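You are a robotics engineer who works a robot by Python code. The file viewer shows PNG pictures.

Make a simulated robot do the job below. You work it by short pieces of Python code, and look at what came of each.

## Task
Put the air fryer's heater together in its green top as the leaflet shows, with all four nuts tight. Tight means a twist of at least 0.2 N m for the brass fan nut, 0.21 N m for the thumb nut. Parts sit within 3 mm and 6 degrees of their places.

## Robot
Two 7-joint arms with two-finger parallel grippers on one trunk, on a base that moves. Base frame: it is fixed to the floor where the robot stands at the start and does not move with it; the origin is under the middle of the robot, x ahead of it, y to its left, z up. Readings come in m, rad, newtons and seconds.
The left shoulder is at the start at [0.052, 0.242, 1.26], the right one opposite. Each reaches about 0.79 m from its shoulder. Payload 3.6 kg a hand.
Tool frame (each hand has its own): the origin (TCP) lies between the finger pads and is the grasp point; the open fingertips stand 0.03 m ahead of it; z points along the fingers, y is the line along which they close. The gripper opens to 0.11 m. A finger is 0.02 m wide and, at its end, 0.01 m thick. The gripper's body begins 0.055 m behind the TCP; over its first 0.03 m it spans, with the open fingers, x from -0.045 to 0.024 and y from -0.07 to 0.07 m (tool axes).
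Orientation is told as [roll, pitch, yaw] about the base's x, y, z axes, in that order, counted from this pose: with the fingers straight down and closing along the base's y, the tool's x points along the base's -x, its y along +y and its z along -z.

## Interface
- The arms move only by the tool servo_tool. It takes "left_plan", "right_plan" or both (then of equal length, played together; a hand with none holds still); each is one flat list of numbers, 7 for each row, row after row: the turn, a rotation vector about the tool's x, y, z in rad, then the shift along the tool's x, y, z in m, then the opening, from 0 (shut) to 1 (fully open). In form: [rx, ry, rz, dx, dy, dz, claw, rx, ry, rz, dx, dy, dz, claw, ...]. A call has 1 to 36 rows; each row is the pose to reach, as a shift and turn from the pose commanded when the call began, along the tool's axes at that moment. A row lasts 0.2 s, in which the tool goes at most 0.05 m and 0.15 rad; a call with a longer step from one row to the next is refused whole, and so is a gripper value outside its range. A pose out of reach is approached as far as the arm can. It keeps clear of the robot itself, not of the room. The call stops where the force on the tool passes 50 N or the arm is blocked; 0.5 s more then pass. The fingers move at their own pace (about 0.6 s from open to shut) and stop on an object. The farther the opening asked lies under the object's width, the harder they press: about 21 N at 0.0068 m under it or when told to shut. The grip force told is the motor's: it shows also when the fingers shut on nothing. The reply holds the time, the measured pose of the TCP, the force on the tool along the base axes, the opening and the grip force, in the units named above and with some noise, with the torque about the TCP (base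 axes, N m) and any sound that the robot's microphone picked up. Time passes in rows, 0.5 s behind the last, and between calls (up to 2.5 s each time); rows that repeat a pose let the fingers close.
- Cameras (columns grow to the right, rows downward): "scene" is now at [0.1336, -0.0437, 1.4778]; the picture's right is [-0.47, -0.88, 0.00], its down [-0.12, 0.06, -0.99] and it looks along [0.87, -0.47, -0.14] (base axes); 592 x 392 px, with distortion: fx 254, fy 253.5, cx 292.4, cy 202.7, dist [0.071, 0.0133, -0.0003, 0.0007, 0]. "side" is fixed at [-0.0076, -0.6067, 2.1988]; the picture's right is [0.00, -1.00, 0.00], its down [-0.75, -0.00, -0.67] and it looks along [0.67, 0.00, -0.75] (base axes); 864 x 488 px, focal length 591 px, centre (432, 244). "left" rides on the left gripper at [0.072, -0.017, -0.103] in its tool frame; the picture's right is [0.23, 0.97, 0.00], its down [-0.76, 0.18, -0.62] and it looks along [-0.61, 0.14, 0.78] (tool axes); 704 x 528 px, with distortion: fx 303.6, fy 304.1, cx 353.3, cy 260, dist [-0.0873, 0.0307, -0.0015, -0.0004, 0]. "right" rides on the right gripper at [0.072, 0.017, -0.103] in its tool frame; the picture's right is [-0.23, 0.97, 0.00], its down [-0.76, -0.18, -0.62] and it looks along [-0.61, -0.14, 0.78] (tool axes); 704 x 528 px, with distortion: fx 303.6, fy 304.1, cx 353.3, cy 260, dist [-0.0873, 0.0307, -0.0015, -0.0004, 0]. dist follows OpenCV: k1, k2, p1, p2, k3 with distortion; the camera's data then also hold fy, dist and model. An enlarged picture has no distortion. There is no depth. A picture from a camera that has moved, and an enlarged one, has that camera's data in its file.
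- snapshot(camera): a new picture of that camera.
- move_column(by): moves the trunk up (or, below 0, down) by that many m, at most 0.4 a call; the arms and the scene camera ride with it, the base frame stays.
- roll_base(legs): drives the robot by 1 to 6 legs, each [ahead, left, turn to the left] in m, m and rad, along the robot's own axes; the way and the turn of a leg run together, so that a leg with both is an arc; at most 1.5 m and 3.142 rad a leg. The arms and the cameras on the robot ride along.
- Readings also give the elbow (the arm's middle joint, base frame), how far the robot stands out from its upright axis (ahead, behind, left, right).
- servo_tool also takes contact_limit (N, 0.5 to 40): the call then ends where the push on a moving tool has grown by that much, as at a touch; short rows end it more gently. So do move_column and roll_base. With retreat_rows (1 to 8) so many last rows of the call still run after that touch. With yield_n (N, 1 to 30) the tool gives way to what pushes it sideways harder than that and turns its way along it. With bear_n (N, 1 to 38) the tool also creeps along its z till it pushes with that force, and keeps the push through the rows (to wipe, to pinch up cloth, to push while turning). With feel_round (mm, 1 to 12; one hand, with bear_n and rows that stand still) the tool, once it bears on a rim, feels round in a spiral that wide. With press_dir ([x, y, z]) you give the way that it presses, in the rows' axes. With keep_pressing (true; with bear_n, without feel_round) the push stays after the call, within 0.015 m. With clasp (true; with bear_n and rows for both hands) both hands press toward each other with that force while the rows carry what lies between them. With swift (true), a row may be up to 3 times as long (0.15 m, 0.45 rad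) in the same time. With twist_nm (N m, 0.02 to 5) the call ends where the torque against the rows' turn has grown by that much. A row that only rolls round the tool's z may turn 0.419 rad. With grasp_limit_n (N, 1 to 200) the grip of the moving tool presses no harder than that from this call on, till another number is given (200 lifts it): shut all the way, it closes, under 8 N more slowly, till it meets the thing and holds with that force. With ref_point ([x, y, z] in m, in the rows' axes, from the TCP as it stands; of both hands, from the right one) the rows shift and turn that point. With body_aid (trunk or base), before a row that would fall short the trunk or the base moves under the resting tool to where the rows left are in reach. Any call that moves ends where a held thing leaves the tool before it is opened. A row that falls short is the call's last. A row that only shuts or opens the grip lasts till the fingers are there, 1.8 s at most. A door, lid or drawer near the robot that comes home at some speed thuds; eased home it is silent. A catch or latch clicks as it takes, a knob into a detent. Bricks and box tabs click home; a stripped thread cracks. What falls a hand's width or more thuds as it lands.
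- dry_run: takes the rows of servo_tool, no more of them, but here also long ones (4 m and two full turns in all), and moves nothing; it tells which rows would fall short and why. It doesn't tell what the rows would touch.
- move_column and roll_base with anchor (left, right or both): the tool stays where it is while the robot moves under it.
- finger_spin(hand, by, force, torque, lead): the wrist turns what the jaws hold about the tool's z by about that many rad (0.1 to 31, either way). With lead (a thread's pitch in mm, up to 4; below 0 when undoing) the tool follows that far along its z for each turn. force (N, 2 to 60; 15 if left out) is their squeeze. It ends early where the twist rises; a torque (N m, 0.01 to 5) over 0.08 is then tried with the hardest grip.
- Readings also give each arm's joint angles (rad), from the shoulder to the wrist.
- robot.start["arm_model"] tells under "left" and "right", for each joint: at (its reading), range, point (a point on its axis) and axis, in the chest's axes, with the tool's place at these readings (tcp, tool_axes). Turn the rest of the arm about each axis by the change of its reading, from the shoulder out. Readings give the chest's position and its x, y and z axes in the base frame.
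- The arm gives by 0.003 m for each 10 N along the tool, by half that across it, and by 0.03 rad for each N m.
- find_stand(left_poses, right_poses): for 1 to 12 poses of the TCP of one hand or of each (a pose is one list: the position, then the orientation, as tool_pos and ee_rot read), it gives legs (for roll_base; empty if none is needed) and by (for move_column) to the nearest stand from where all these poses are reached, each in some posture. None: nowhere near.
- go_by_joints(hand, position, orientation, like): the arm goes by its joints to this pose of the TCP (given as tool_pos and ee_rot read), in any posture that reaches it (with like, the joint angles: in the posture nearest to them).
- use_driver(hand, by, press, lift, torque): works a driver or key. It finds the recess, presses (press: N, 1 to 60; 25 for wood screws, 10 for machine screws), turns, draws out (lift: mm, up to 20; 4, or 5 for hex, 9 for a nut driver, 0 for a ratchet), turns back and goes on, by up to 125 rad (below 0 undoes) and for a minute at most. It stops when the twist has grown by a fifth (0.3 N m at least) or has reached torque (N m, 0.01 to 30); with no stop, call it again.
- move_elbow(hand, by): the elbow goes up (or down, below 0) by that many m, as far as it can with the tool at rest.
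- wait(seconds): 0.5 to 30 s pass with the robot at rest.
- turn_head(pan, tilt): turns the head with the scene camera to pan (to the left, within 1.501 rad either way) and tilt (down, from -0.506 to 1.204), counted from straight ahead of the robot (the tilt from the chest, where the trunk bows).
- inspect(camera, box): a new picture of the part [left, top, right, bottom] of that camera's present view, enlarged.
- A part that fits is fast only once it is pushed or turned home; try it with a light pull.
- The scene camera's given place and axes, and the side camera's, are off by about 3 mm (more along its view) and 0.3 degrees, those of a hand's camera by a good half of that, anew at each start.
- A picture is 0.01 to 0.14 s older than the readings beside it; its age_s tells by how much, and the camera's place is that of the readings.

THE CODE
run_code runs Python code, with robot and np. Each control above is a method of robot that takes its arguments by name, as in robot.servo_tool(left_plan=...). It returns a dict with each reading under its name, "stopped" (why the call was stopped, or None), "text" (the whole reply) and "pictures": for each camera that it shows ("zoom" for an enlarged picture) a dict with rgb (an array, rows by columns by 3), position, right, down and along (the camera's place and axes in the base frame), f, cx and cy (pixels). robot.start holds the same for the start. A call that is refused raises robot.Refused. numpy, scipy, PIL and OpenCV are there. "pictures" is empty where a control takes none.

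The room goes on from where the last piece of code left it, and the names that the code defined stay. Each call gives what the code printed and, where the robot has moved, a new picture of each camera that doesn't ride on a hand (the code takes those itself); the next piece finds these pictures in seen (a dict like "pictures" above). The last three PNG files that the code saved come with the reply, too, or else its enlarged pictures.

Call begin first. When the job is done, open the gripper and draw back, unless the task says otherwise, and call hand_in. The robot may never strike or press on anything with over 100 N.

Request:
begin()

```text
The code runs in /workdir/runs/start0.
time_s: 0.0
left_tool_pos: [0.4732, 0.0385, 1.1093]
left_ee_rot: [0.001, 0.001, -0.001]
left_contact_force: [0.0, 0.0, -0.3]
left_moment: [-0.01, -0.02, -0.01]
left_grip_width: 0.11
left_grip_force: 0.0
left_joint angles: [1.892, 0.283, -1.758, 1.555, -1.887, 1.754, -2.445]
left_elbow: [0.3524, 0.3021, 1.3275]
right_tool_pos: [0.343, -0.3286, 1.1265]
right_ee_rot: [0.0, -0.001, 0.002]
right_contact_force: [-0.7, -0.8, -0.3]
right_moment: [-0.02, 0.01, 0.02]
right_grip_width: 0.1101
right_grip_force: 0.1
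right_joint angles: [-0.147, 2.417, 0.061, 2.265, 2.443, -1.063, 0.906]
right_elbow: [0.1323, -0.4452, 1.4788]
trunk travel left (down, up): [-0.375, 0.388]
robot x, y, heading: [0.001, 0.0007, 0.002]
stands out: [0.532, 0.326, 0.366, 0.524]
chest position: [0.0321, 0.0005, 1.2622]
chest axes: [[0.996, 0.0, -0.0891], [0.0, 1.0, 0.0001], [0.0891, -0.0001, 0.996]]
head pan, tilt: [-0.49, 0.136]
at 0 s; pictures: scene, side
```

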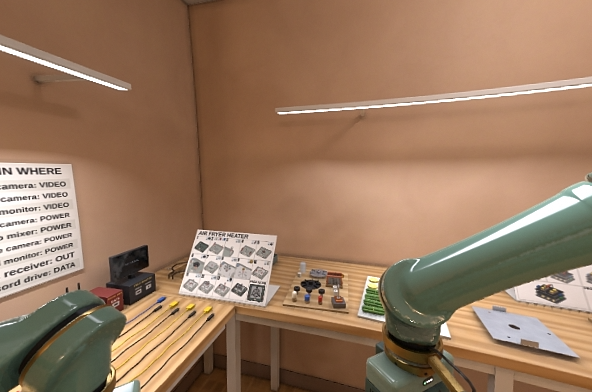

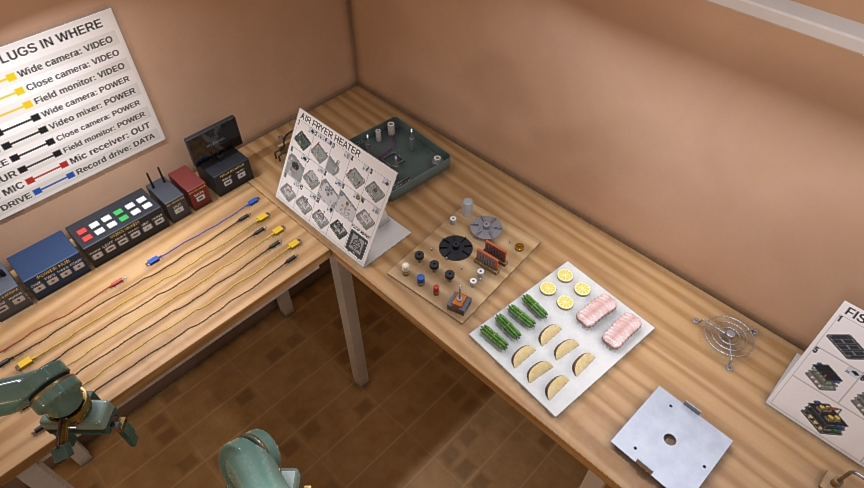

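```python
from PIL import Image
def save(p,name):
    Image.fromarray(p['rgb']).save(name)
r=robot.inspect(camera='scene',box=[175,222,285,310]); save(r['pictures']['zoom'],'a.png')
print(r['text'])
r=robot.inspect(camera='side',box=[260,90,460,280]); save(r['pictures']['zoom'],'b.png')
r=robot.inspect(camera='side',box=[380,180,550,330]); save(r['pictures']['zoom'],'c.png')
print(robot.start.keys())
print(robot.start['arm_model'])
```

```text
4.51 times; it has an f, cx and cy of its own
dict_keys(['stopped', 'text', 'time_s', 'left_tool_pos', 'left_ee_rot', 'left_contact_force', 'left_moment', 'left_grip_width', 'left_grip_force', 'left_joint angles', 'left_elbow', 'right_tool_pos', 'right_ee_rot', 'right_contact_force', 'right_moment', 'right_grip_width', 'right_grip_force', 'right_joint angles', 'right_elbow', 'trunk travel left (down, up)', 'robot x, y, heading', 'stands out', 'chest position', 'chest axes', 'head pan, tilt', 'pictures', 'arm_model'])
{'left': {'at': [1.89229, 0.28292, -1.75702, 1.55509, -1.88618, 1.75406, -2.44451], 'range': [[-1.15192, 2.96706], [-0.40143, 2.56563], [-2.56563, 2.56563], [0.03491, 2.51327], [-2.86234, 2.86234], [-2.86234, 2.86234], [-3.00197, 3.00197]], 'point': [[0.0194, 0.1738, 0.0002], [0.0194, 0.2419, 0.0002], [0.1047, 0.268, 0.0286], [0.3129, 0.3015, 0.0924], [0.37, 0.2235, 0.0935], [0.4353, 0.0396, 0.0771], [0.4402, 0.0396, 0.0223]], 'axis': [[0.0, -1.0, 0.0001], [-0.3164, 0.0001, 0.9486], [-0.9109, -0.2793, -0.3037], [0.2618, 0.1777, -0.9486], [-0.3332, 0.9391, 0.0839], [0.5087, 0.6641, 0.5479], [-0.0896, 0.0, 0.996]], 'slides': [False, False, False, False, False, False, False], 'tcp': [0.4523, 0.0396, -0.1121], 'tool_axes': [[-0.996, -0.0003, -0.0896], [-0.0003, 1.0, -0.0001], [0.0896, 0.0, -0.996]]}, 'right': {'at': [-0.14678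, 2.41746, 0.06074, 2.26491, 2.44329, -1.06256, 0.90513], 'range': [[-1.15192, 2.96706], [-0.40143, 2.56563], [-2.56563, 2.56563], [0.03491, 2.51327], [-2.86234, 2.86234], [-2.86234, 2.86234], [-3.00197, 3.00197]], 'point': [[0.0194, -0.1735, 0.0002], [0.0194, -0.2416, 0.0003], [0.0296, -0.3035, 0.0696], [0.0825, -0.4469, 0.2284], [0.1674, -0.4186, 0.1919], [0.3032, -0.3288, 0.0831], [0.3081, -0.3288, 0.0283]], 'axis': [[0.0, -1.0, 0.0001], [-0.9893, 0.0, 0.1458], [0.1092, -0.6623, 0.7412], [0.0364, 0.7478, 0.6629], [0.6936, 0.4586, -0.5555], [0.7233, -0.5338, -0.438], [0.0887, 0.0005, -0.9961]], 'slides': [False, False, False, False, False, False, False], 'tcp': [0.3201, -0.3287, -0.1062], 'tool_axes': [[-0.9961, -0.001, -0.0887], [-0.001, 1.0, 0.0004], [0.0887, 0.0005, -0.9961]]}}
at 0 s; pictures: a.png, b.png, c.png
```

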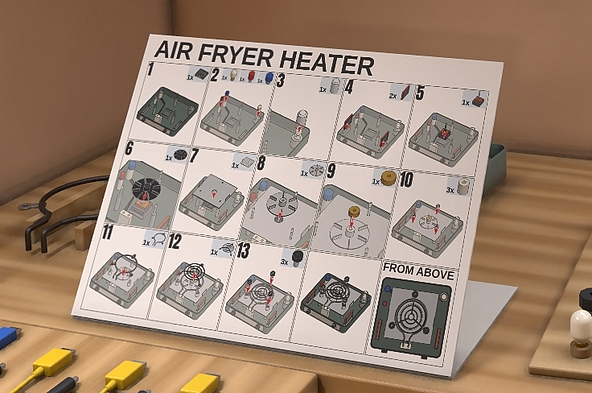

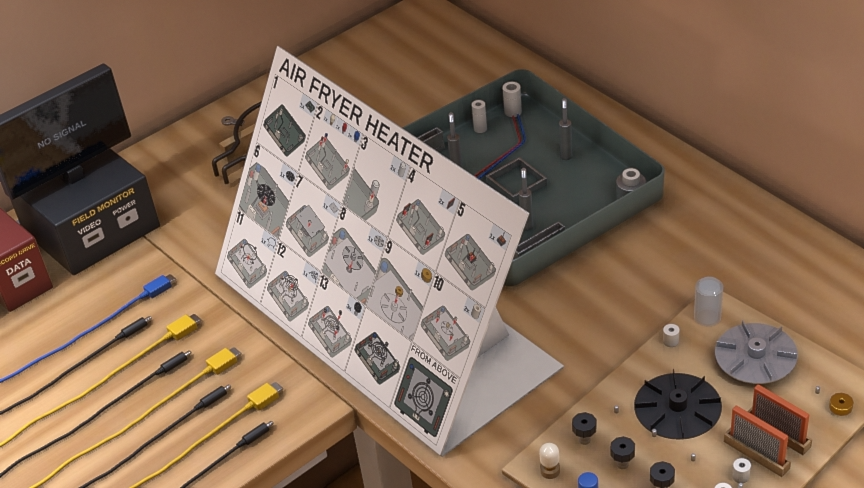

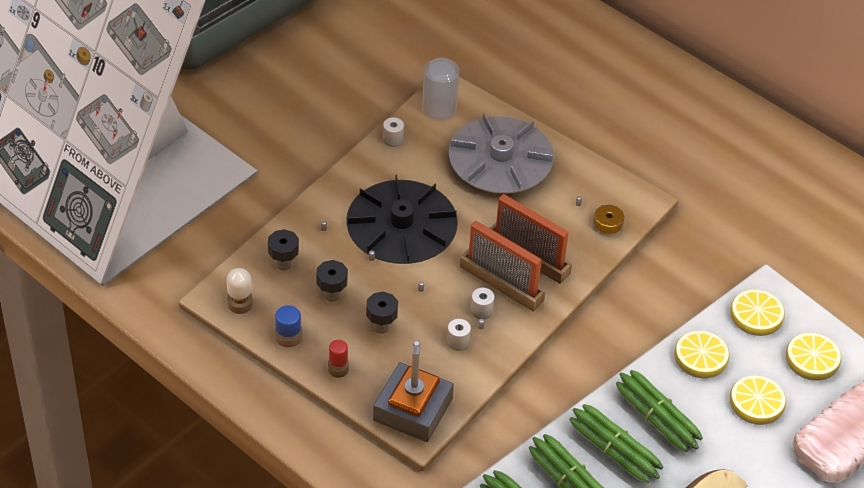

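```python
r=robot.inspect(camera='side',box=[560,300,800,488]); save(r['pictures']['zoom'],'a.png')
r=robot.inspect(camera='side',box=[330,100,470,200]); save(r['pictures']['zoom'],'b.png')
r=robot.inspect(camera='side',box=[230,100,370,200]); save(r['pictures']['zoom'],'c.png')
print({k:v for k,v in r['pictures']['zoom'].items() if k!='rgb'})
print({k:v for k,v in robot.start['pictures']['scene'].items() if k!='rgb'})
print({k:v for k,v in robot.start['pictures']['side'].items() if k!='rgb'})
```

```text
{'position': array([-0.0076, -0.6067,  2.1988]), 'right': array([ 0.0019, -1.    ,  0.    ]), 'down': array([-0.7455, -0.0014, -0.6665]), 'along': array([ 0.6665,  0.0013, -0.7455]), 'f': 2882.3, 'cx': 1076.2, 'cy': 702.7, 'age_s': 0.068}
{'position': array([ 0.1336, -0.0437,  1.4778]), 'right': array([-4.704e-01, -8.824e-01,  1.000e-04]), 'down': array([-0.1195,  0.0636, -0.9908]), 'along': array([ 0.8743, -0.4661, -0.1353]), 'f': 254.0, 'cx': 292.4, 'cy': 202.7, 'fy': 253.5, 'dist': array([ 0.071 ,  0.0133, -0.0003,  0.0007,  0.    ]), 'model': 'radial', 'age_s': 0.081}
{'position': array([-0.0076, -0.6067,  2.1988]), 'right': array([ 0.0019, -1.    ,  0.    ]), 'down': array([-0.7455, -0.0014, -0.6665]), 'along': array([ 0.6665,  0.0013, -0.7455]), 'f': 590.6, 'cx': 432.0, 'cy': 244.0, 'age_s': 0.068}
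at 0 s; pictures: a.png, b.png, c.png
```

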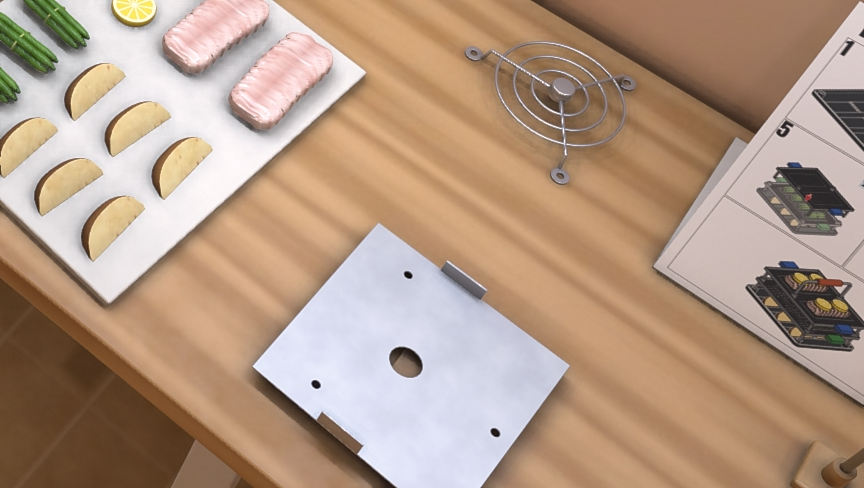

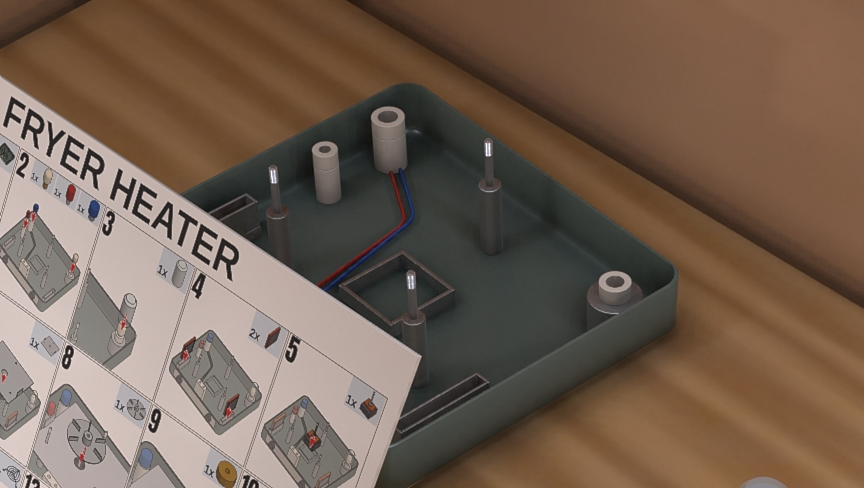

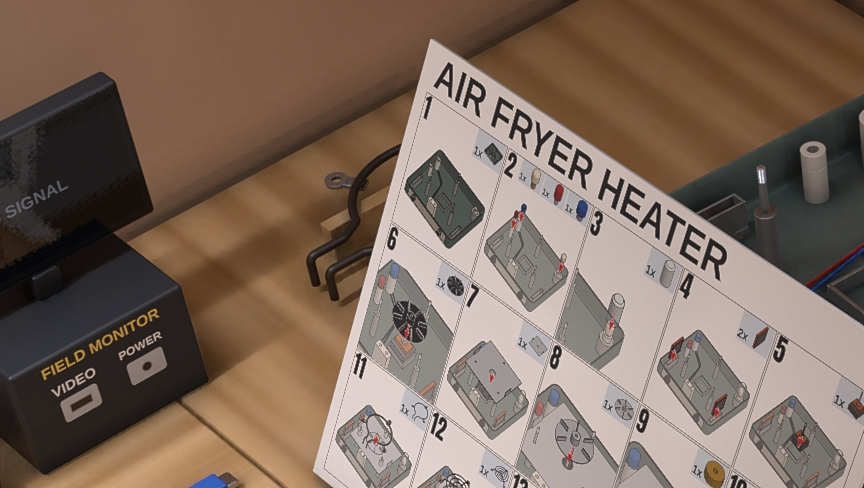

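```python
import cv2, pickle, json
from scipy.spatial.transform import Rotation as Rot
np.set_printoptions(precision=4,suppress=True,linewidth=160)
def ray(p,u,v):
    fy=p.get('fy',p['f'])
    if 'dist' in p and p['dist'] is not None:
        K=np.array([[p['f'],0,p['cx']],[0,fy,p['cy']],[0,0,1.]])
        xy=cv2.undistortPointsIter(np.array([[[u,v]]],float),K,np.array(p['dist'],float),None,None,(3,50,1e-9))[0,0]
    else:
        xy=np.array([(u-p['cx'])/p['f'],(v-p['cy'])/fy])
    d=xy[0]*np.array(p['right'])+xy[1]*np.array(p['down'])+np.array(p['along'])
    return np.array(p['position']),d/np.linalg.norm(d)
def onz(p,u,v,z):
    o,d=ray(p,u,v); return o+d*(z-o[2])/d[2]
def proj(p,X):
    X=np.atleast_2d(np.array(X,float))-np.array(p['position'])
    c=np.stack([X@p['right'],X@p['down'],X@p['along']],1)
    fy=p.get('fy',p['f'])
    K=np.array([[p['f'],0,p['cx']],[0,fy,p['cy']],[0,0,1.]])
    D=np.array(p['dist'],float) if 'dist' in p else np.zeros(5)
    return cv2.projectPoints(c,np.zeros(3),np.zeros(3),K,D)[0][:,0]
def tri(obs):
    A=np.zeros((3,3));b=np.zeros(3);R=[]
    for p,u,v in obs:
        o,d=ray(p,u,v);M=np.eye(3)-np.outer(d,d);A+=M;b+=M@o;R.append((o,M))
    X=np.linalg.solve(A,b)
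    return X,np.array([np.linalg.norm(M@(X-o)) for o,M in R])
S0=robot.start['pictures']['scene'];D0=robot.start['pictures']['side']
for n,a,b in [('leaf TL',(198,229),(300,108)),('leaf TR',(277,235),(398,165)),('leaf BL',(179,293),(274,197)),('leaf BR',(266,306),(364,265)),('board FL',(283,305),(388,273)),('board FR',(347,316),(463,323)),('plate hole',(514,327),(670,439))]:
    print(n,*tri([(S0,*a),(D0,*b)]))
r=robot.inspect(camera='scene',box=[150,215,370,340]); save(r['pictures']['zoom'],'a.png')
```

```text
leaf TL [ 1.4414 -0.2158  1.1767] [0.0023 0.0023]
leaf TR [ 1.1842 -0.518   1.1723] [0.0053 0.0053]
leaf BL [ 1.3274 -0.1114  0.9248] [0.0005 0.0005]
leaf BR [ 1.0602 -0.4131  0.9131] [0.0015 0.0015]
board FL [ 1.0361 -0.4809  0.9097] [0.0006 0.0006]
board FR [ 0.8804 -0.6878  0.8894] [0.0012 0.0012]
plate hole [ 0.5496 -1.1396  0.9193] [0.0008 0.0008]
at 0 s; pictures: a.png
```

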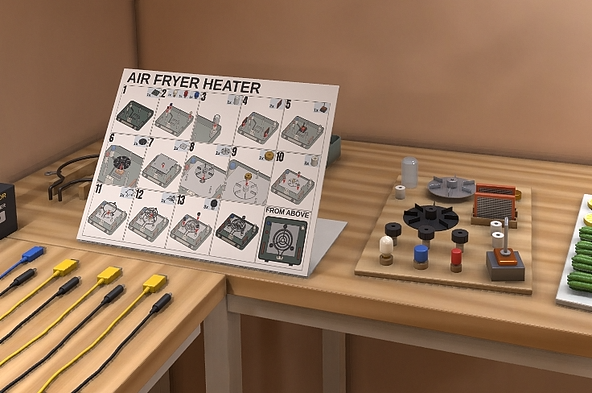

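```python
def ortho(p,z,x0,x1,y0,y1,res,name=None,grid=0.1):
    # image up = +x, left = +y
    H=int((x1-x0)/res);W=int((y1-y0)/res)
    xs=x1-np.arange(H)*res;ys=y1-np.arange(W)*res
    X,Y=np.meshgrid(xs,ys,indexing='ij')
    P=np.stack([X.ravel(),Y.ravel(),np.full(X.size,z)],1)
    uv=proj(p,P).reshape(H,W,2).astype(np.float32)
    im=cv2.remap(p['rgb'],uv[...,0],uv[...,1],cv2.INTER_CUBIC)
    if grid:
        for x in np.arange(np.ceil(x0/grid)*grid,x1,grid):
            r=int((x1-x)/res);cv2.line(im,(0,r),(W,r),(0,255,255),1);cv2.putText(im,'%.2f'%x,(0,r-2),0,0.4,(255,255,255),1)
        for y in np.arange(np.ceil(y0/grid)*grid,y1,grid):
            c=int((y1-y)/res);cv2.line(im,(c,0),(c,H),(0,255,255),1);cv2.putText(im,'%.2f'%y,(c+2,12),0,0.4,(255,255,255),1)
    if name: Image.fromarray(im).save(name)
    return im
ortho(D0,0.90,0.0,2.2,-1.7,0.8,0.0022,'a.png',0.2)
for n,a in [('corner in',(331,253)),('front edge far',(622,487)),('back corner',(357,85)),('back edge',(790,342)),('left front edge',(20,445)),('left front 2',(200,338))]:
    print(n,onz(D0,*a,0.9))
```

```text
corner in [ 1.1179 -0.3106  0.9   ]
front edge far [ 0.4514 -1.0155  0.9   ]
back corner [ 1.9816 -0.3115  0.9   ]
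back edge [ 0.8176 -1.5247  0.9   ]
left front edge [0.542  0.3262 0.9   ]
left front 2 [ 0.8268 -0.0059  0.9   ]
at 0 s; pictures: a.png
```

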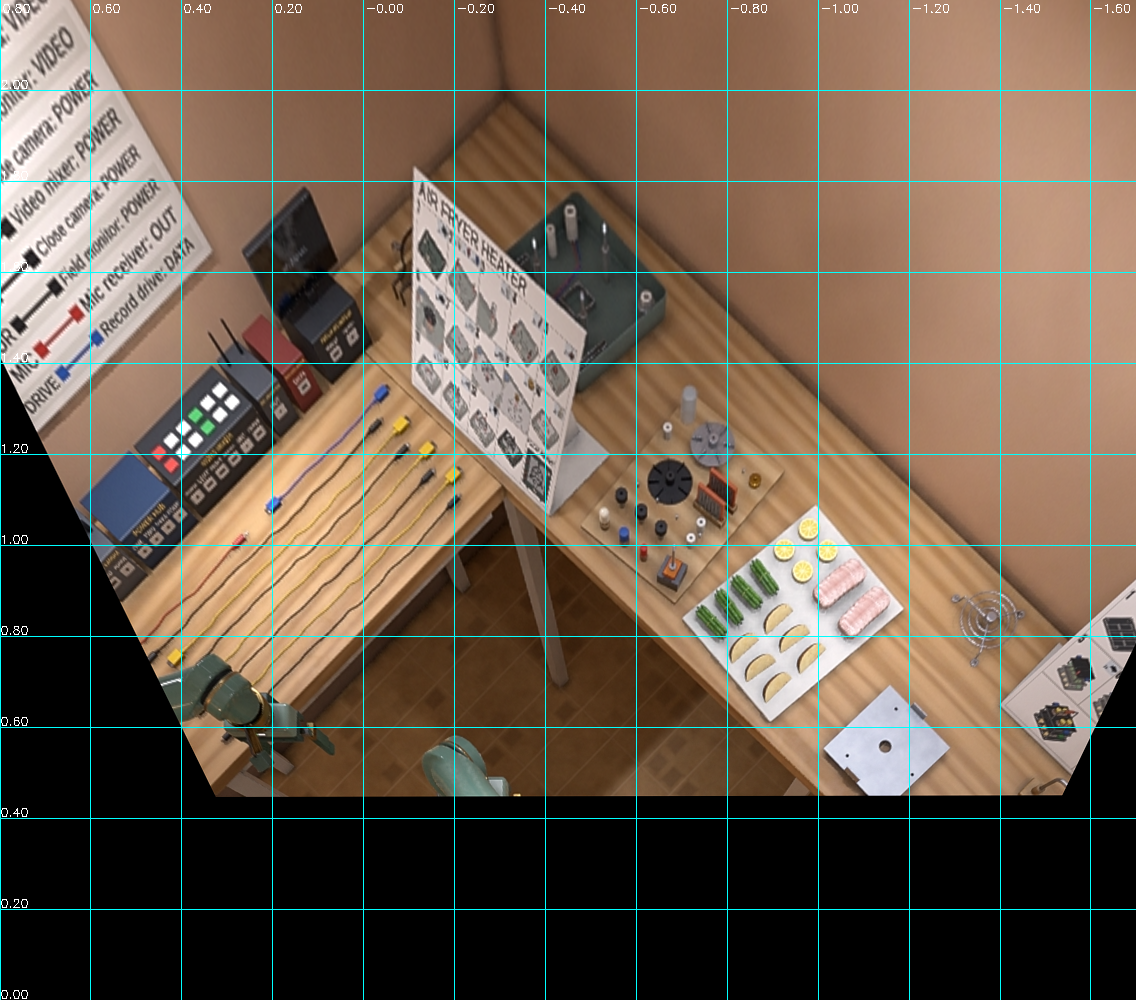

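```python
ims=[]
for pan,tilt in [(-1.4,0.6),(-0.5,0.9),(0.5,0.9),(1.4,0.6)]:
    r=robot.turn_head(pan=pan,tilt=tilt)
    p=robot.snapshot(camera='scene')['pictures']['scene']; ims.append(p)
Image.fromarray(np.vstack([np.hstack([ims[0]['rgb'],ims[1]['rgb']]),np.hstack([ims[2]['rgb'],ims[3]['rgb']])])).save('a.png')
robot.turn_head(pan=-0.4,tilt=0.4)
for yaw in [-0.76,0,0.8,-1.5]:
    print(yaw,robot.find_stand(left_poses=[[1.52,-0.45,0.95,0,0,yaw]])['text'])
    print(yaw,robot.find_stand(right_poses=[[1.52,-0.45,0.95,0,0,yaw]])['text'])
print(robot.find_stand(left_poses=[[1.58,-0.13,0.95,0,0,-0.76]])['text'])
```

```text
-0.76 legs: [[0.825, -0.45, 0.0], [0.0, 0.0, -1.047]]
by: 0.0
-0.76 legs: [[0.9, -0.225, 0.0], [0.0, 0.0, 0.524]]
by: 0.0
0 legs: [[0.825, -0.45, 0.0], [0.0, 0.0, -1.047]]
by: 0.0
0 legs: [[0.9, -0.225, 0.0], [0.0, 0.0, 0.524]]
by: 0.0
0.8 legs: [[0.825, -0.45, 0.0], [0.0, 0.0, -1.047]]
by: 0.0
0.8 legs: [[0.9, -0.225, 0.0], [0.0, 0.0, 0.524]]
by: 0.0
-1.5 legs: [[0.825, -0.45, 0.0], [0.0, 0.0, -1.047]]
by: 0.0
-1.5 legs: [[0.9, -0.225, 0.0], [0.0, 0.0, 0.524]]
by: 0.0
legs: [[0.9, -0.225, 0.0], [0.0, 0.0, -1.047]]
by: 0.0
at 9 s; pictures: scene, side, a.png
```

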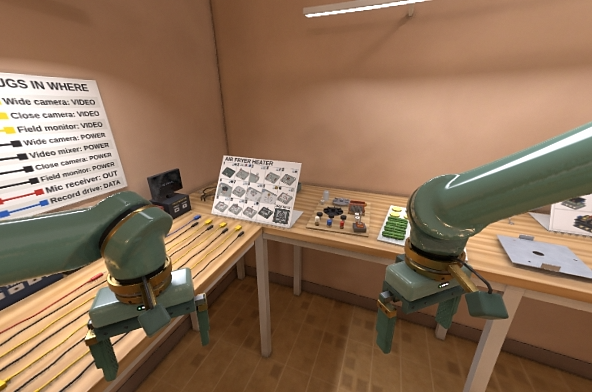

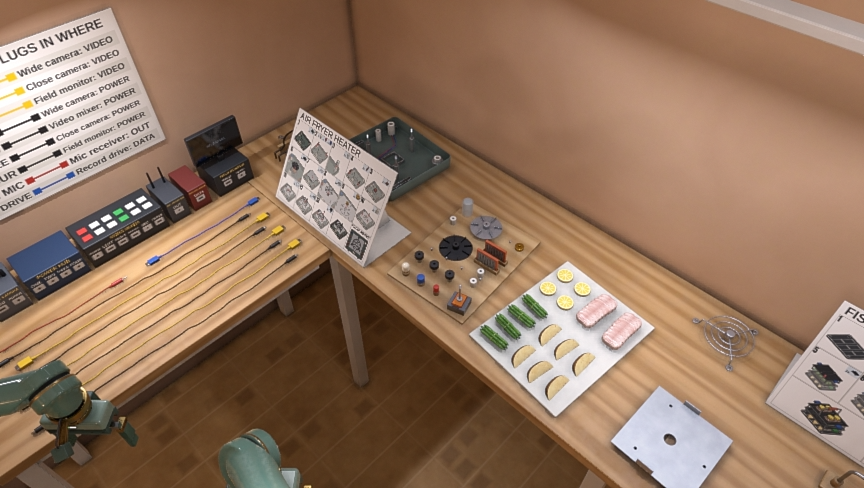

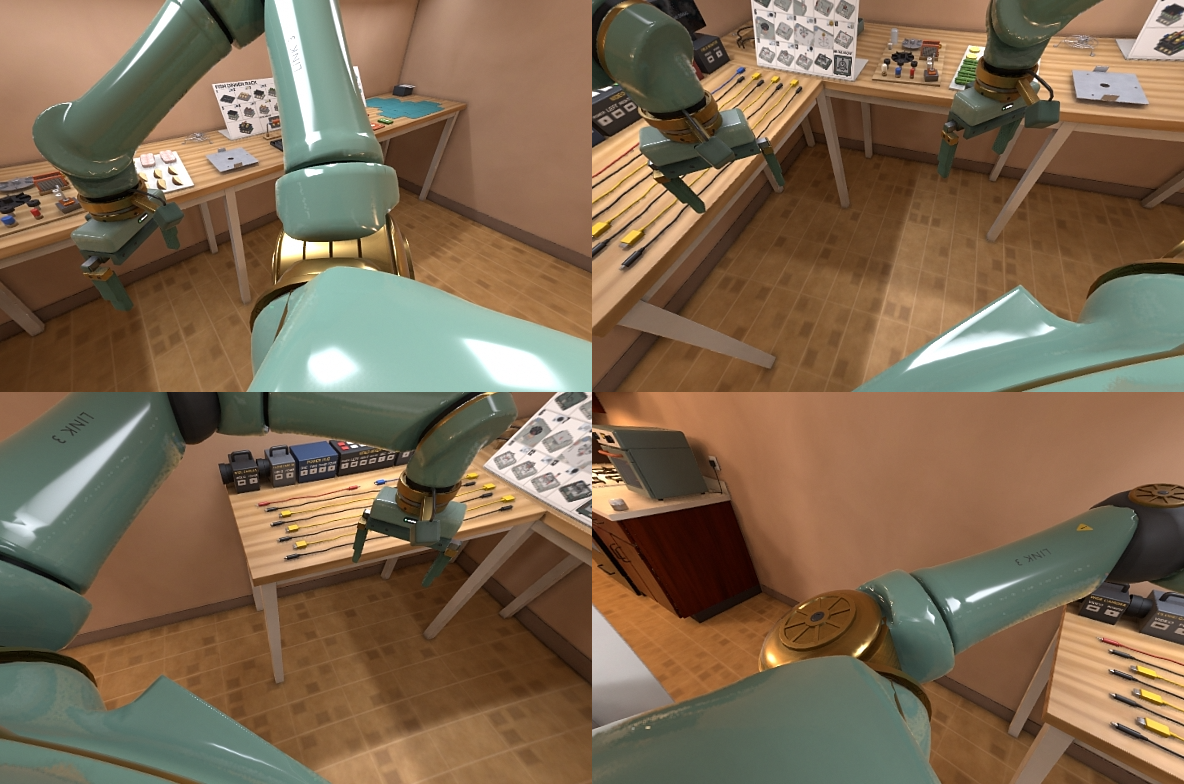

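```python
R0=np.diag([-1.,1,-1])
ST={}
def upd(r):
    for k,v in r.items():
        if k not in('pictures',): ST[k]=v
    return r
def rpy2R(e): return Rot.from_euler('xyz',e).as_matrix()@R0
def R2rpy(R): return Rot.from_matrix(R@R0).as_euler('xyz')
def pose(h): return np.array(ST[h+'_tool_pos'],float),rpy2R(ST[h+'_ee_rot'])
def show(h=None):
    for hh in ([h] if h else ['left','right']):
        print(hh,'p',np.array(ST[hh+'_tool_pos']),'rpy',np.array(ST[hh+'_ee_rot']),'F',ST[hh+'_contact_force'],'M',ST[hh+'_moment'],'w',ST[hh+'_grip_width'],'gf',ST[hh+'_grip_force'],'el',ST[hh+'_elbow'],'q',ST[hh+'_joint angles'])
def body():
    print('base',ST['robot x, y, heading'],'chest',ST['chest position'],ST['chest axes'][0],'travel',ST['trunk travel left (down, up)'],'out',ST['stands out'],'t',ST['time_s'])
r=upd(robot.wait(seconds=0.5));print(r['text'])
for by in [0.15,0.15]:
    r=upd(robot.move_column(by=by));body();show()
for n,(i,u,v) in dict(corner=(1,845-592,205),right=(1,993-592,238),left=(1,772-592,363),left2=(2,277,682-392),corner2=(2,430,637-392),r0=(0,245,301)).items():
    print(n,onz(ims[i],u,v,0))
```

```text
time_s: 9.2
left_tool_pos: [0.4732, 0.0385, 1.1093]
left_ee_rot: [0.001, 0.001, -0.001]
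left_contact_force: [0.3, -0.7, -0.4]
left_mean force: [0.52, 0.44, -0.16]
left_moment: [0.01, -0.01, 0.0]
left_grip_width: 0.11
left_grip_force: 0.1
left_joint angles: [1.892, 0.283, -1.758, 1.555, -1.887, 1.754, -2.445]
left_elbow: [0.3524, 0.3021, 1.3275]
right_tool_pos: [0.343, -0.3286, 1.1265]
right_ee_rot: [0.0, -0.001, 0.002]
right_contact_force: [-0.8, -0.1, 0.0]
right_mean force: [0.25, 0.41, 0.07]
right_moment: [0.02, 0.03, 0.0]
right_grip_width: 0.1101
right_grip_force: 0.1
right_joint angles: [-0.147, 2.417, 0.061, 2.265, 2.443, -1.063, 0.906]
right_elbow: [0.1323, -0.4452, 1.4788]
trunk travel left (down, up): [-0.375, 0.388]
robot x, y, heading: [0.001, 0.0007, 0.002]
stands out: [0.532, 0.326, 0.366, 0.524]
chest position: [0.0321, 0.0005, 1.2622]
chest axes: [[0.996, 0.0, -0.0891], [0.0, 1.0, 0.0001], [0.0891, -0.0001, 0.996]]
head pan, tilt: [-0.398, 0.398]
base [0.001, 0.0007, 0.002] chest [0.0094, -0.0001, 1.4116] [0.9998, 0.0, -0.0213] travel [-0.525, 0.238] out [0.531, 0.326, 0.355, 0.522] t 11.6
left p [0.4729 0.0386 1.2591] rpy [ 0.001  0.003 -0.001] F [-0.4, 0.3, 1.0] M [-0.01, -0.02, 0.0] w 0.11 gf 0.2 el [0.3264, 0.2867, 1.4964] q [1.902, 0.223, -1.901, 1.435, -1.717, 1.637, -2.506]
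right p [ 0.3423 -0.3284  1.2767] rpy [0.002 0.001 0.   ] F [0.6, 0.8, 1.2] M [-0.01, 0.01, 0.04] w 0.1101 gf 0.0 el [0.1311, -0.4427, 1.6255] q [-0.302, 2.421, 0.124, 2.176, 2.466, -1.086, 0.892]
base [0.001, 0.0007, 0.002] chest [0.0023, 0.0001, 1.5604] [1.0, 0.0, -0.0026] travel [-0.675, 0.088] out [0.531, 0.326, 0.35, 0.522] t 14.0
left p [0.4749 0.0399 1.4077] rpy [ 0.001  0.003 -0.001] F [0.4, 0.0, -0.9] M [0.0, 0.01, -0.02] w 0.11 gf 0.0 el [0.319, 0.2782, 1.648] q [1.906, 0.204, -1.937, 1.398, -1.67, 1.614, -2.531]
right p [ 0.3425 -0.3293  1.4258] rpy [0.    0.001 0.002] F [0.2, 0.6, -0.7] M [0.01, 0.0, 0.0] w 0.1101 gf 0.0 el [0.1266, -0.4458, 1.773] q [-0.34, 2.419, 0.147, 2.149, 2.477, -1.105, 0.892]
corner [ 1.2122 -0.3171  0.    ]
right [ 0.5221 -1.0341 -0.    ]
left [0.5191 0.3332 0.    ]
left2 [0.5154 0.3506 0.    ]
corner2 [ 1.2104 -0.3269  0.    ]
r0 [ 0.5298 -1.0115  0.    ]
at 14 s; pictures: scene, side
```

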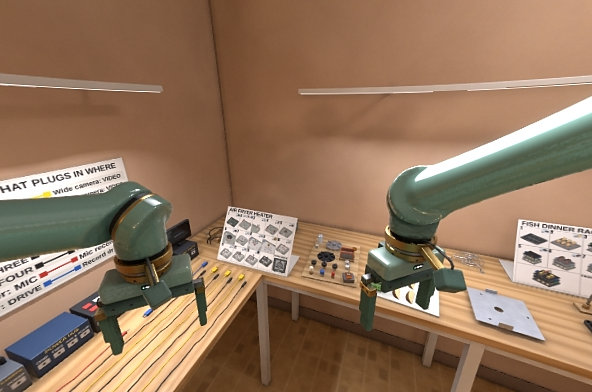

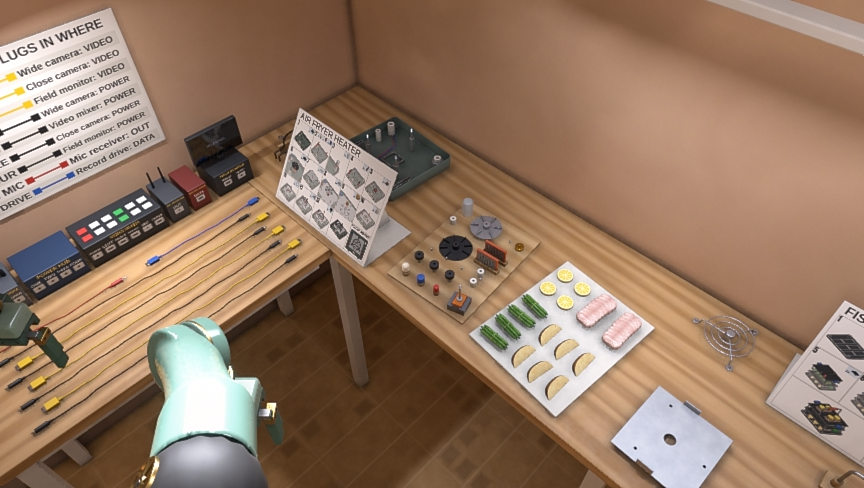

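```python
import time
GR={'left':1.0,'right':1.0}
def rows_to(h,wps,grip=None,step=0.04,rstep=0.12,start=None):
    """wps: list of (p,R[,grip]) in base frame -> rows"""
    p0,Rr0=start if start is not None else pose(h)
    g=GR[h] if grip is None else grip
    rows=[];pp,RR=p0,Rr0
    for w in wps:
        p=np.array(w[0],float);R=RR if w[1] is None else w[1]
        if len(w)>2: g=w[2]
        rv=Rot.from_matrix(RR.T@R).as_rotvec()
        n=max(1,int(np.ceil(max(np.linalg.norm(p-pp)/step,np.linalg.norm(rv)/rstep)-1e-6)))
        for i in range(1,n+1):
            t=i/n;pi=pp+(p-pp)*t;Ri=RR@Rot.from_rotvec(rv*t).as_matrix()
            rows.append(list(Rot.from_matrix(Rr0.T@Ri).as_rotvec())+list(Rr0.T@(pi-p0))+[g])
        pp,RR=p,R
    return rows
def flat(rows): return [float(x) for r in rows for x in r]
def servo(h,rows,**kw):
    r=upd(robot.servo_tool(**{h+'_plan':flat(rows)},**kw));GR[h]=rows[-1][6]
    if r['stopped']: print('STOPPED:',r['stopped'])
    return r
def dry(h,wps,**kw):
    rows=rows_to(h,wps,**kw)
    r=robot.dry_run(**{h+'_plan':flat(rows)});return r['text']
def chest():
    return np.array(ST['chest position']),np.array(ST['chest axes']).T
AM=robot.start['arm_model']
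def fk(h,q,ch=None):
    m=AM[h];c,C=chest() if ch is None else ch
    R=np.eye(3);t=np.zeros(3);pts=[];axs=[]
    for i in range(7):
        a=np.array(m['axis'][i]);a=a/np.linalg.norm(a);p=np.array(m['point'][i])
        pts.append(c+C@(R@p+t));axs.append(C@R@a)
        Ri=Rot.from_rotvec(a*(q[i]-m['at'][i])).as_matrix()
        t=t+R@(p-Ri@p);R=R@Ri
    return c+C@(R@np.array(m['tcp'])+t),C@R@np.array(m['tool_axes']).T,np.array(pts),np.array(axs)
for h in ['left','right']:
    p,R,pts,ax=fk(h,ST[h+'_joint angles']);print(p,R2rpy(R));print(pts)
print(tri([(S0,277,111),(seen['scene'],300,91)]),tri([(S0,130,86),(seen['scene'],162,89)]))
p,R=pose('left')
Rt=rpy2R([0,1.3,0])
print(dry('left',[([0.50,0.04,1.25],Rt)]))
```

```text
[0.4738 0.0394 1.4104] [-0.0008  0.0009  0.0013]
[[0.0217 0.1739 1.5606]
 [0.0217 0.242  1.5606]
 [0.1084 0.2609 1.5905]
 [0.3191 0.2785 1.6524]
 [0.3857 0.2091 1.6429]
 [0.474  0.0396 1.6003]
 [0.4739 0.0395 1.5453]]
[ 0.3426 -0.3282  1.4281] [0.0008 0.0017 0.0009]
[[ 0.0217 -0.1734  1.5605]
 [ 0.0217 -0.2415  1.5606]
 [ 0.0452 -0.3033  1.6267]
 [ 0.1284 -0.4446  1.774 ]
 [ 0.2117 -0.4172  1.7333]
 [ 0.3429 -0.3284  1.6182]
 [ 0.3428 -0.3284  1.5631]]
(array([ 1.3809, -0.6184,  1.7675]), array([0.0003, 0.0003])) (array([ 1.2862, -0.0005,  1.7636]), array([0.0009, 0.0009]))
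left hand would fall short: row 4, 5, 6, 7, 8, 9, 10, 11 (row 4: joint 7 at its end (1 is at the shoulder); short by 0.013 m and 0.105 rad; no clear posture reaches the last pose from here; it does with the base 0.2 m ahead and 0.0 to the left and the trunk moved by -0.15; with body_aid the robot looks for a place from which the rows are in reach)
at 14 s; pictures: scene, side
```

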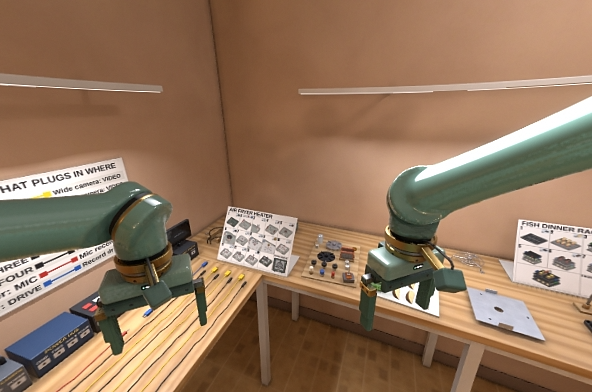

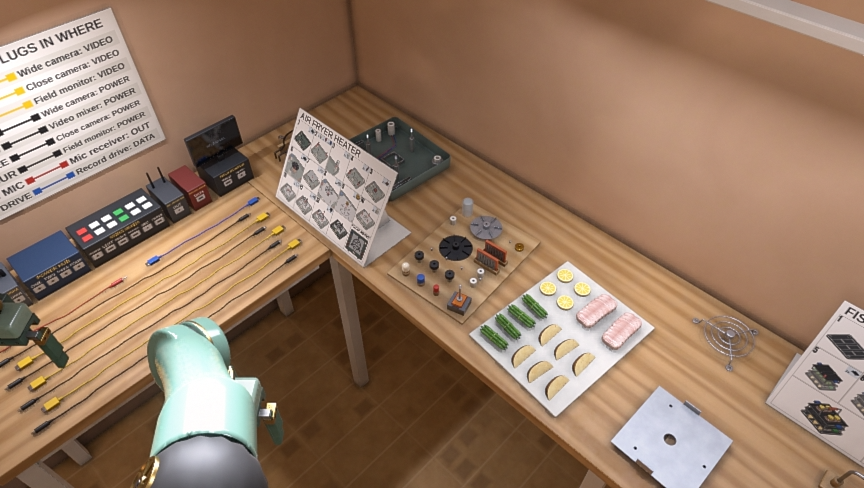

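```python
def snap(c,name=None):
    p=robot.snapshot(camera=c)['pictures'][c]
    if name: save(p,name)
    return p
def move(h,wps,grip=None,step=0.04,rstep=0.12,**kw):
    rows=rows_to(h,wps,grip,step,rstep)
    if len(rows)<=36: return servo(h,rows,**kw)
    raise Exception('too long %d'%len(rows))
print(dry('right',[([0.42,-0.42,1.30],rpy2R([0,0,2.0]))]))
r=move('right',[([0.42,-0.42,1.30],rpy2R([0,0,2.0]))]);show('right')
pa=snap('right','a.png')
r=upd(robot.move_column(by=-0.3));body()
pb=snap('right','b.png')
```

```text
every row is in reach
right p [ 0.4199 -0.4194  1.3009] rpy [-0.003  0.003  2.   ] F [-0.6, 0.6, 0.1] M [-0.02, 0.01, 0.01] w 0.1101 gf 0.2 el [0.1801, -0.5005, 1.6356] q [-1.004, 2.115, 0.534, 1.693, 2.15, -1.192, -1.227]
base [0.001, 0.0007, 0.002] chest [0.0326, 0.0004, 1.2615] [0.996, 0.0, -0.0891] travel [-0.375, 0.388] out [0.532, 0.326, 0.362, 0.581] t 22.3
at 22 s; pictures: scene, side, a.png, b.png
```

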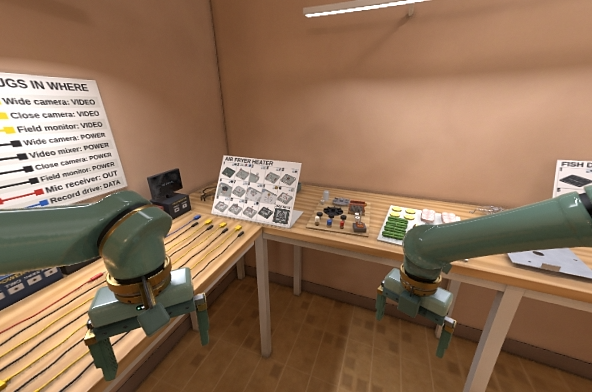

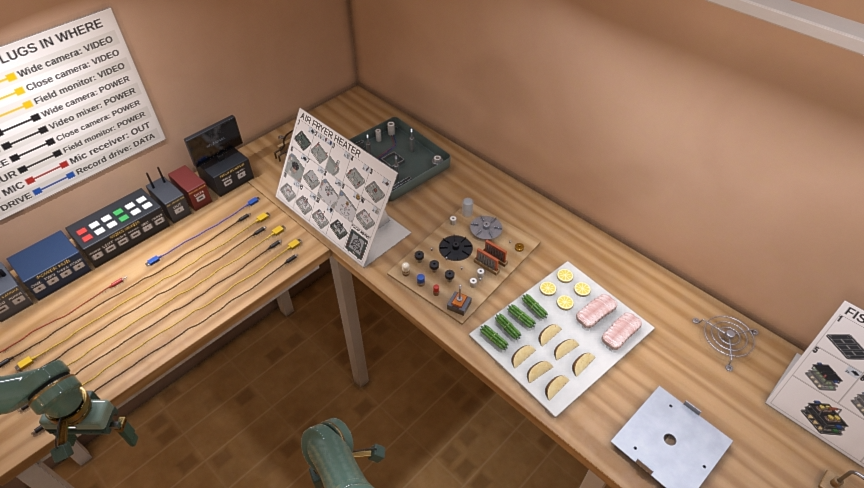

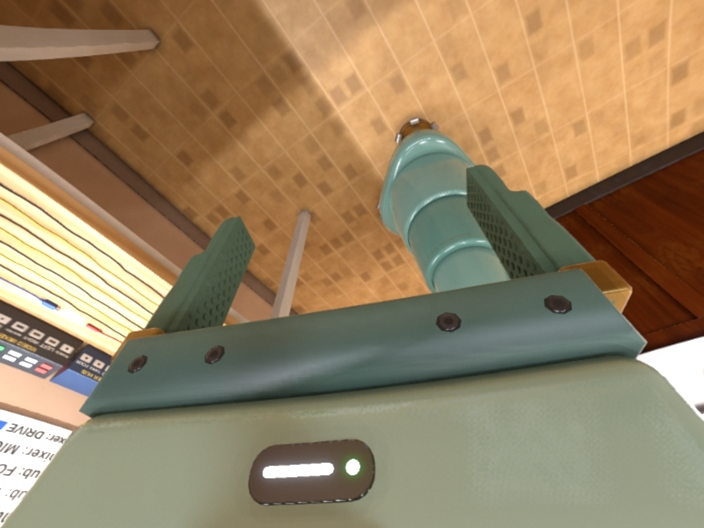

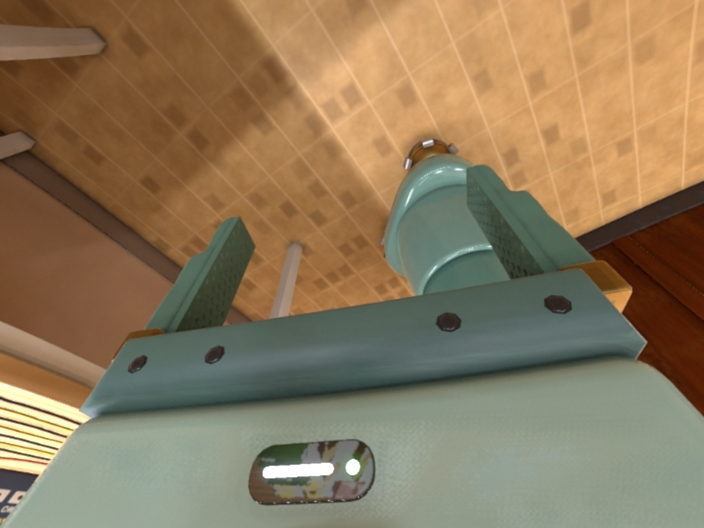

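```python
Rt=Rot.from_euler('z',2.0).as_matrix()@Rot.from_euler('y',-0.7).as_matrix()@R0
print(dry('right',[([0.22,-0.48,0.95],Rt)]))
r=move('right',[([0.22,-0.48,0.95],Rt)]);show('right')
pa=snap('right','a.png')
```

```text
every row is in reach
right p [ 0.2181 -0.4795  0.9484] rpy [-0.013 -0.694  2.009] F [-0.4, 0.2, 0.6] M [0.02, 0.06, -0.01] w 0.1101 gf 0.0 el [-0.0091, -0.5352, 1.1673] q [-0.703, 1.166, 0.567, 1.691, 2.578, -2.124, -1.401]
at 24 s; pictures: scene, side, a.png
```

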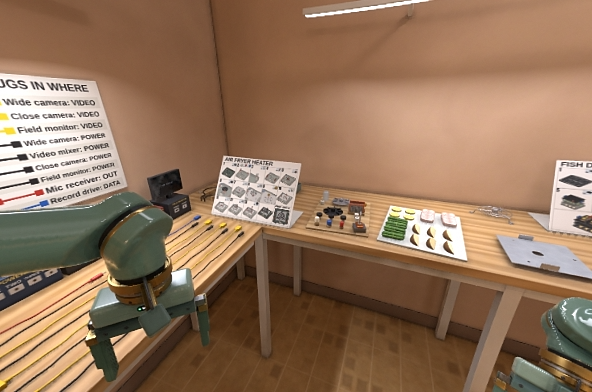

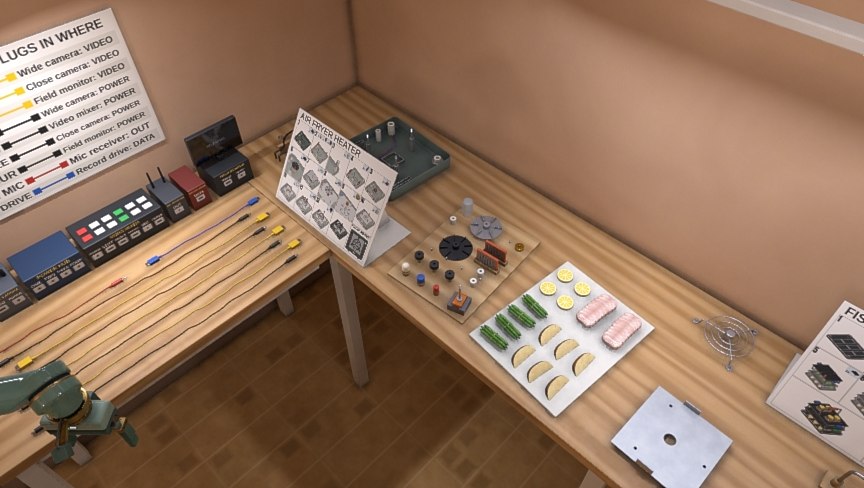

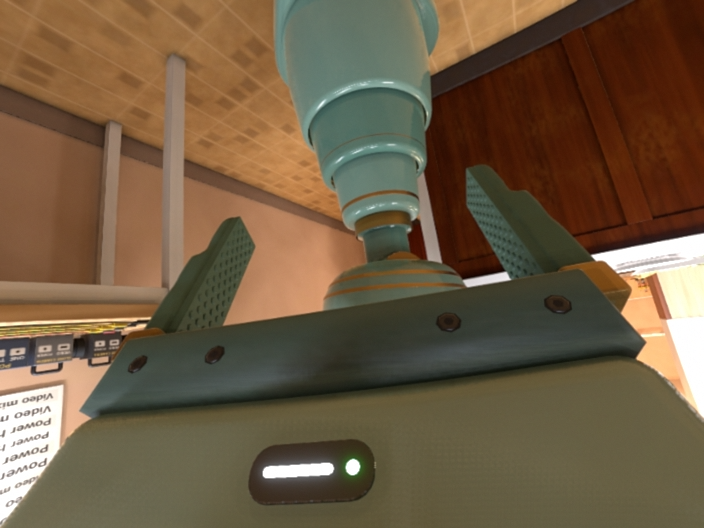

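```python
def sil(p,u,v,c=(0,0)):
    o,d=ray(p,u,v);t=-((o[:2]-c)@d[:2])/(d[:2]@d[:2]);X=o+t*d
    return X,np.linalg.norm(X[:2]-c)
for uv in [(275,30),(302,130),(322,175),(342,215),(355,230),(365,250),(335,280),(323,305),(438,20),(432,110),(427,160),(418,205),(410,235),(450,268),(465,285)]:
    print(uv,*sil(pa,*uv))
print(sil(pb,428,141),onz(pb,428,141,0.06),onz(pb,381,248,0.06))
Rt=Rot.from_euler('z',2.0).as_matrix()@Rot.from_euler('y',-1.25).as_matrix()@R0
print(dry('right',[([0.22,-0.48,1.05],Rt)]))
r=move('right',[([0.22,-0.48,1.05],Rt)]);show('right')
pa2=snap('right','a.png')
```

```text
(275, 30) [0.1957 0.0181 0.2211] 0.19657868441513468
(302, 130) [0.1517 0.0246 0.519 ] 0.15371645556293198
(322, 175) [0.1166 0.0255 0.6375] 0.11940007558407037
(342, 215) [0.0831 0.0227 0.7383] 0.08611603728781042
(355, 230) [0.0592 0.0186 0.7763] 0.06210187720767547
(365, 250) [0.0443 0.0151 0.8244] 0.0467572475614975
(335, 280) [0.1168 0.0255 0.8824] 0.1195193065434008
(323, 305) [0.1485 0.0249 0.9318] 0.15054797016676388
(438, 20) [-0.161  -0.1491  0.3315] 0.21938740700389636
(432, 110) [-0.1257 -0.0949  0.5396] 0.15749694042762163
(427, 160) [-0.1017 -0.0684  0.6513] 0.1225785751074593
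(418, 205) [-0.0723 -0.0424  0.7466] 0.0838334577223232
(410, 235) [-0.0486 -0.0256  0.8085] 0.05491872546112144
(450, 268) [-0.1018 -0.0684  0.8958] 0.12258554174465248
(465, 285) [-0.117  -0.0846  0.9351] 0.14438137617096827
(array([-0.0631, -0.0758, -0.5418]), np.float64(0.09861833921173445)) [ 0.1194 -0.2276  0.06  ] [0.1642 0.2427 0.06  ]
right hand would fall short: row 2, 3, 4, 5 (row 2: joint 5 at its end (1 is at the shoulder); short by 0.012 m and 0.052 rad; another posture of the arm reaches the last pose; with body_aid the robot looks for a place from which the rows are in reach)
right p [ 0.2197 -0.4801  0.9782] rpy [-0.004 -0.864  2.003] F [-0.4, 0.4, 0.5] M [0.02, 0.04, -0.02] w 0.1101 gf 0.0 el [0.0145, -0.5437, 1.1935] q [-0.745, 1.285, 0.541, 1.585, 2.861, -2.208, -1.401]
at 25 s; pictures: scene, side, a.png
```

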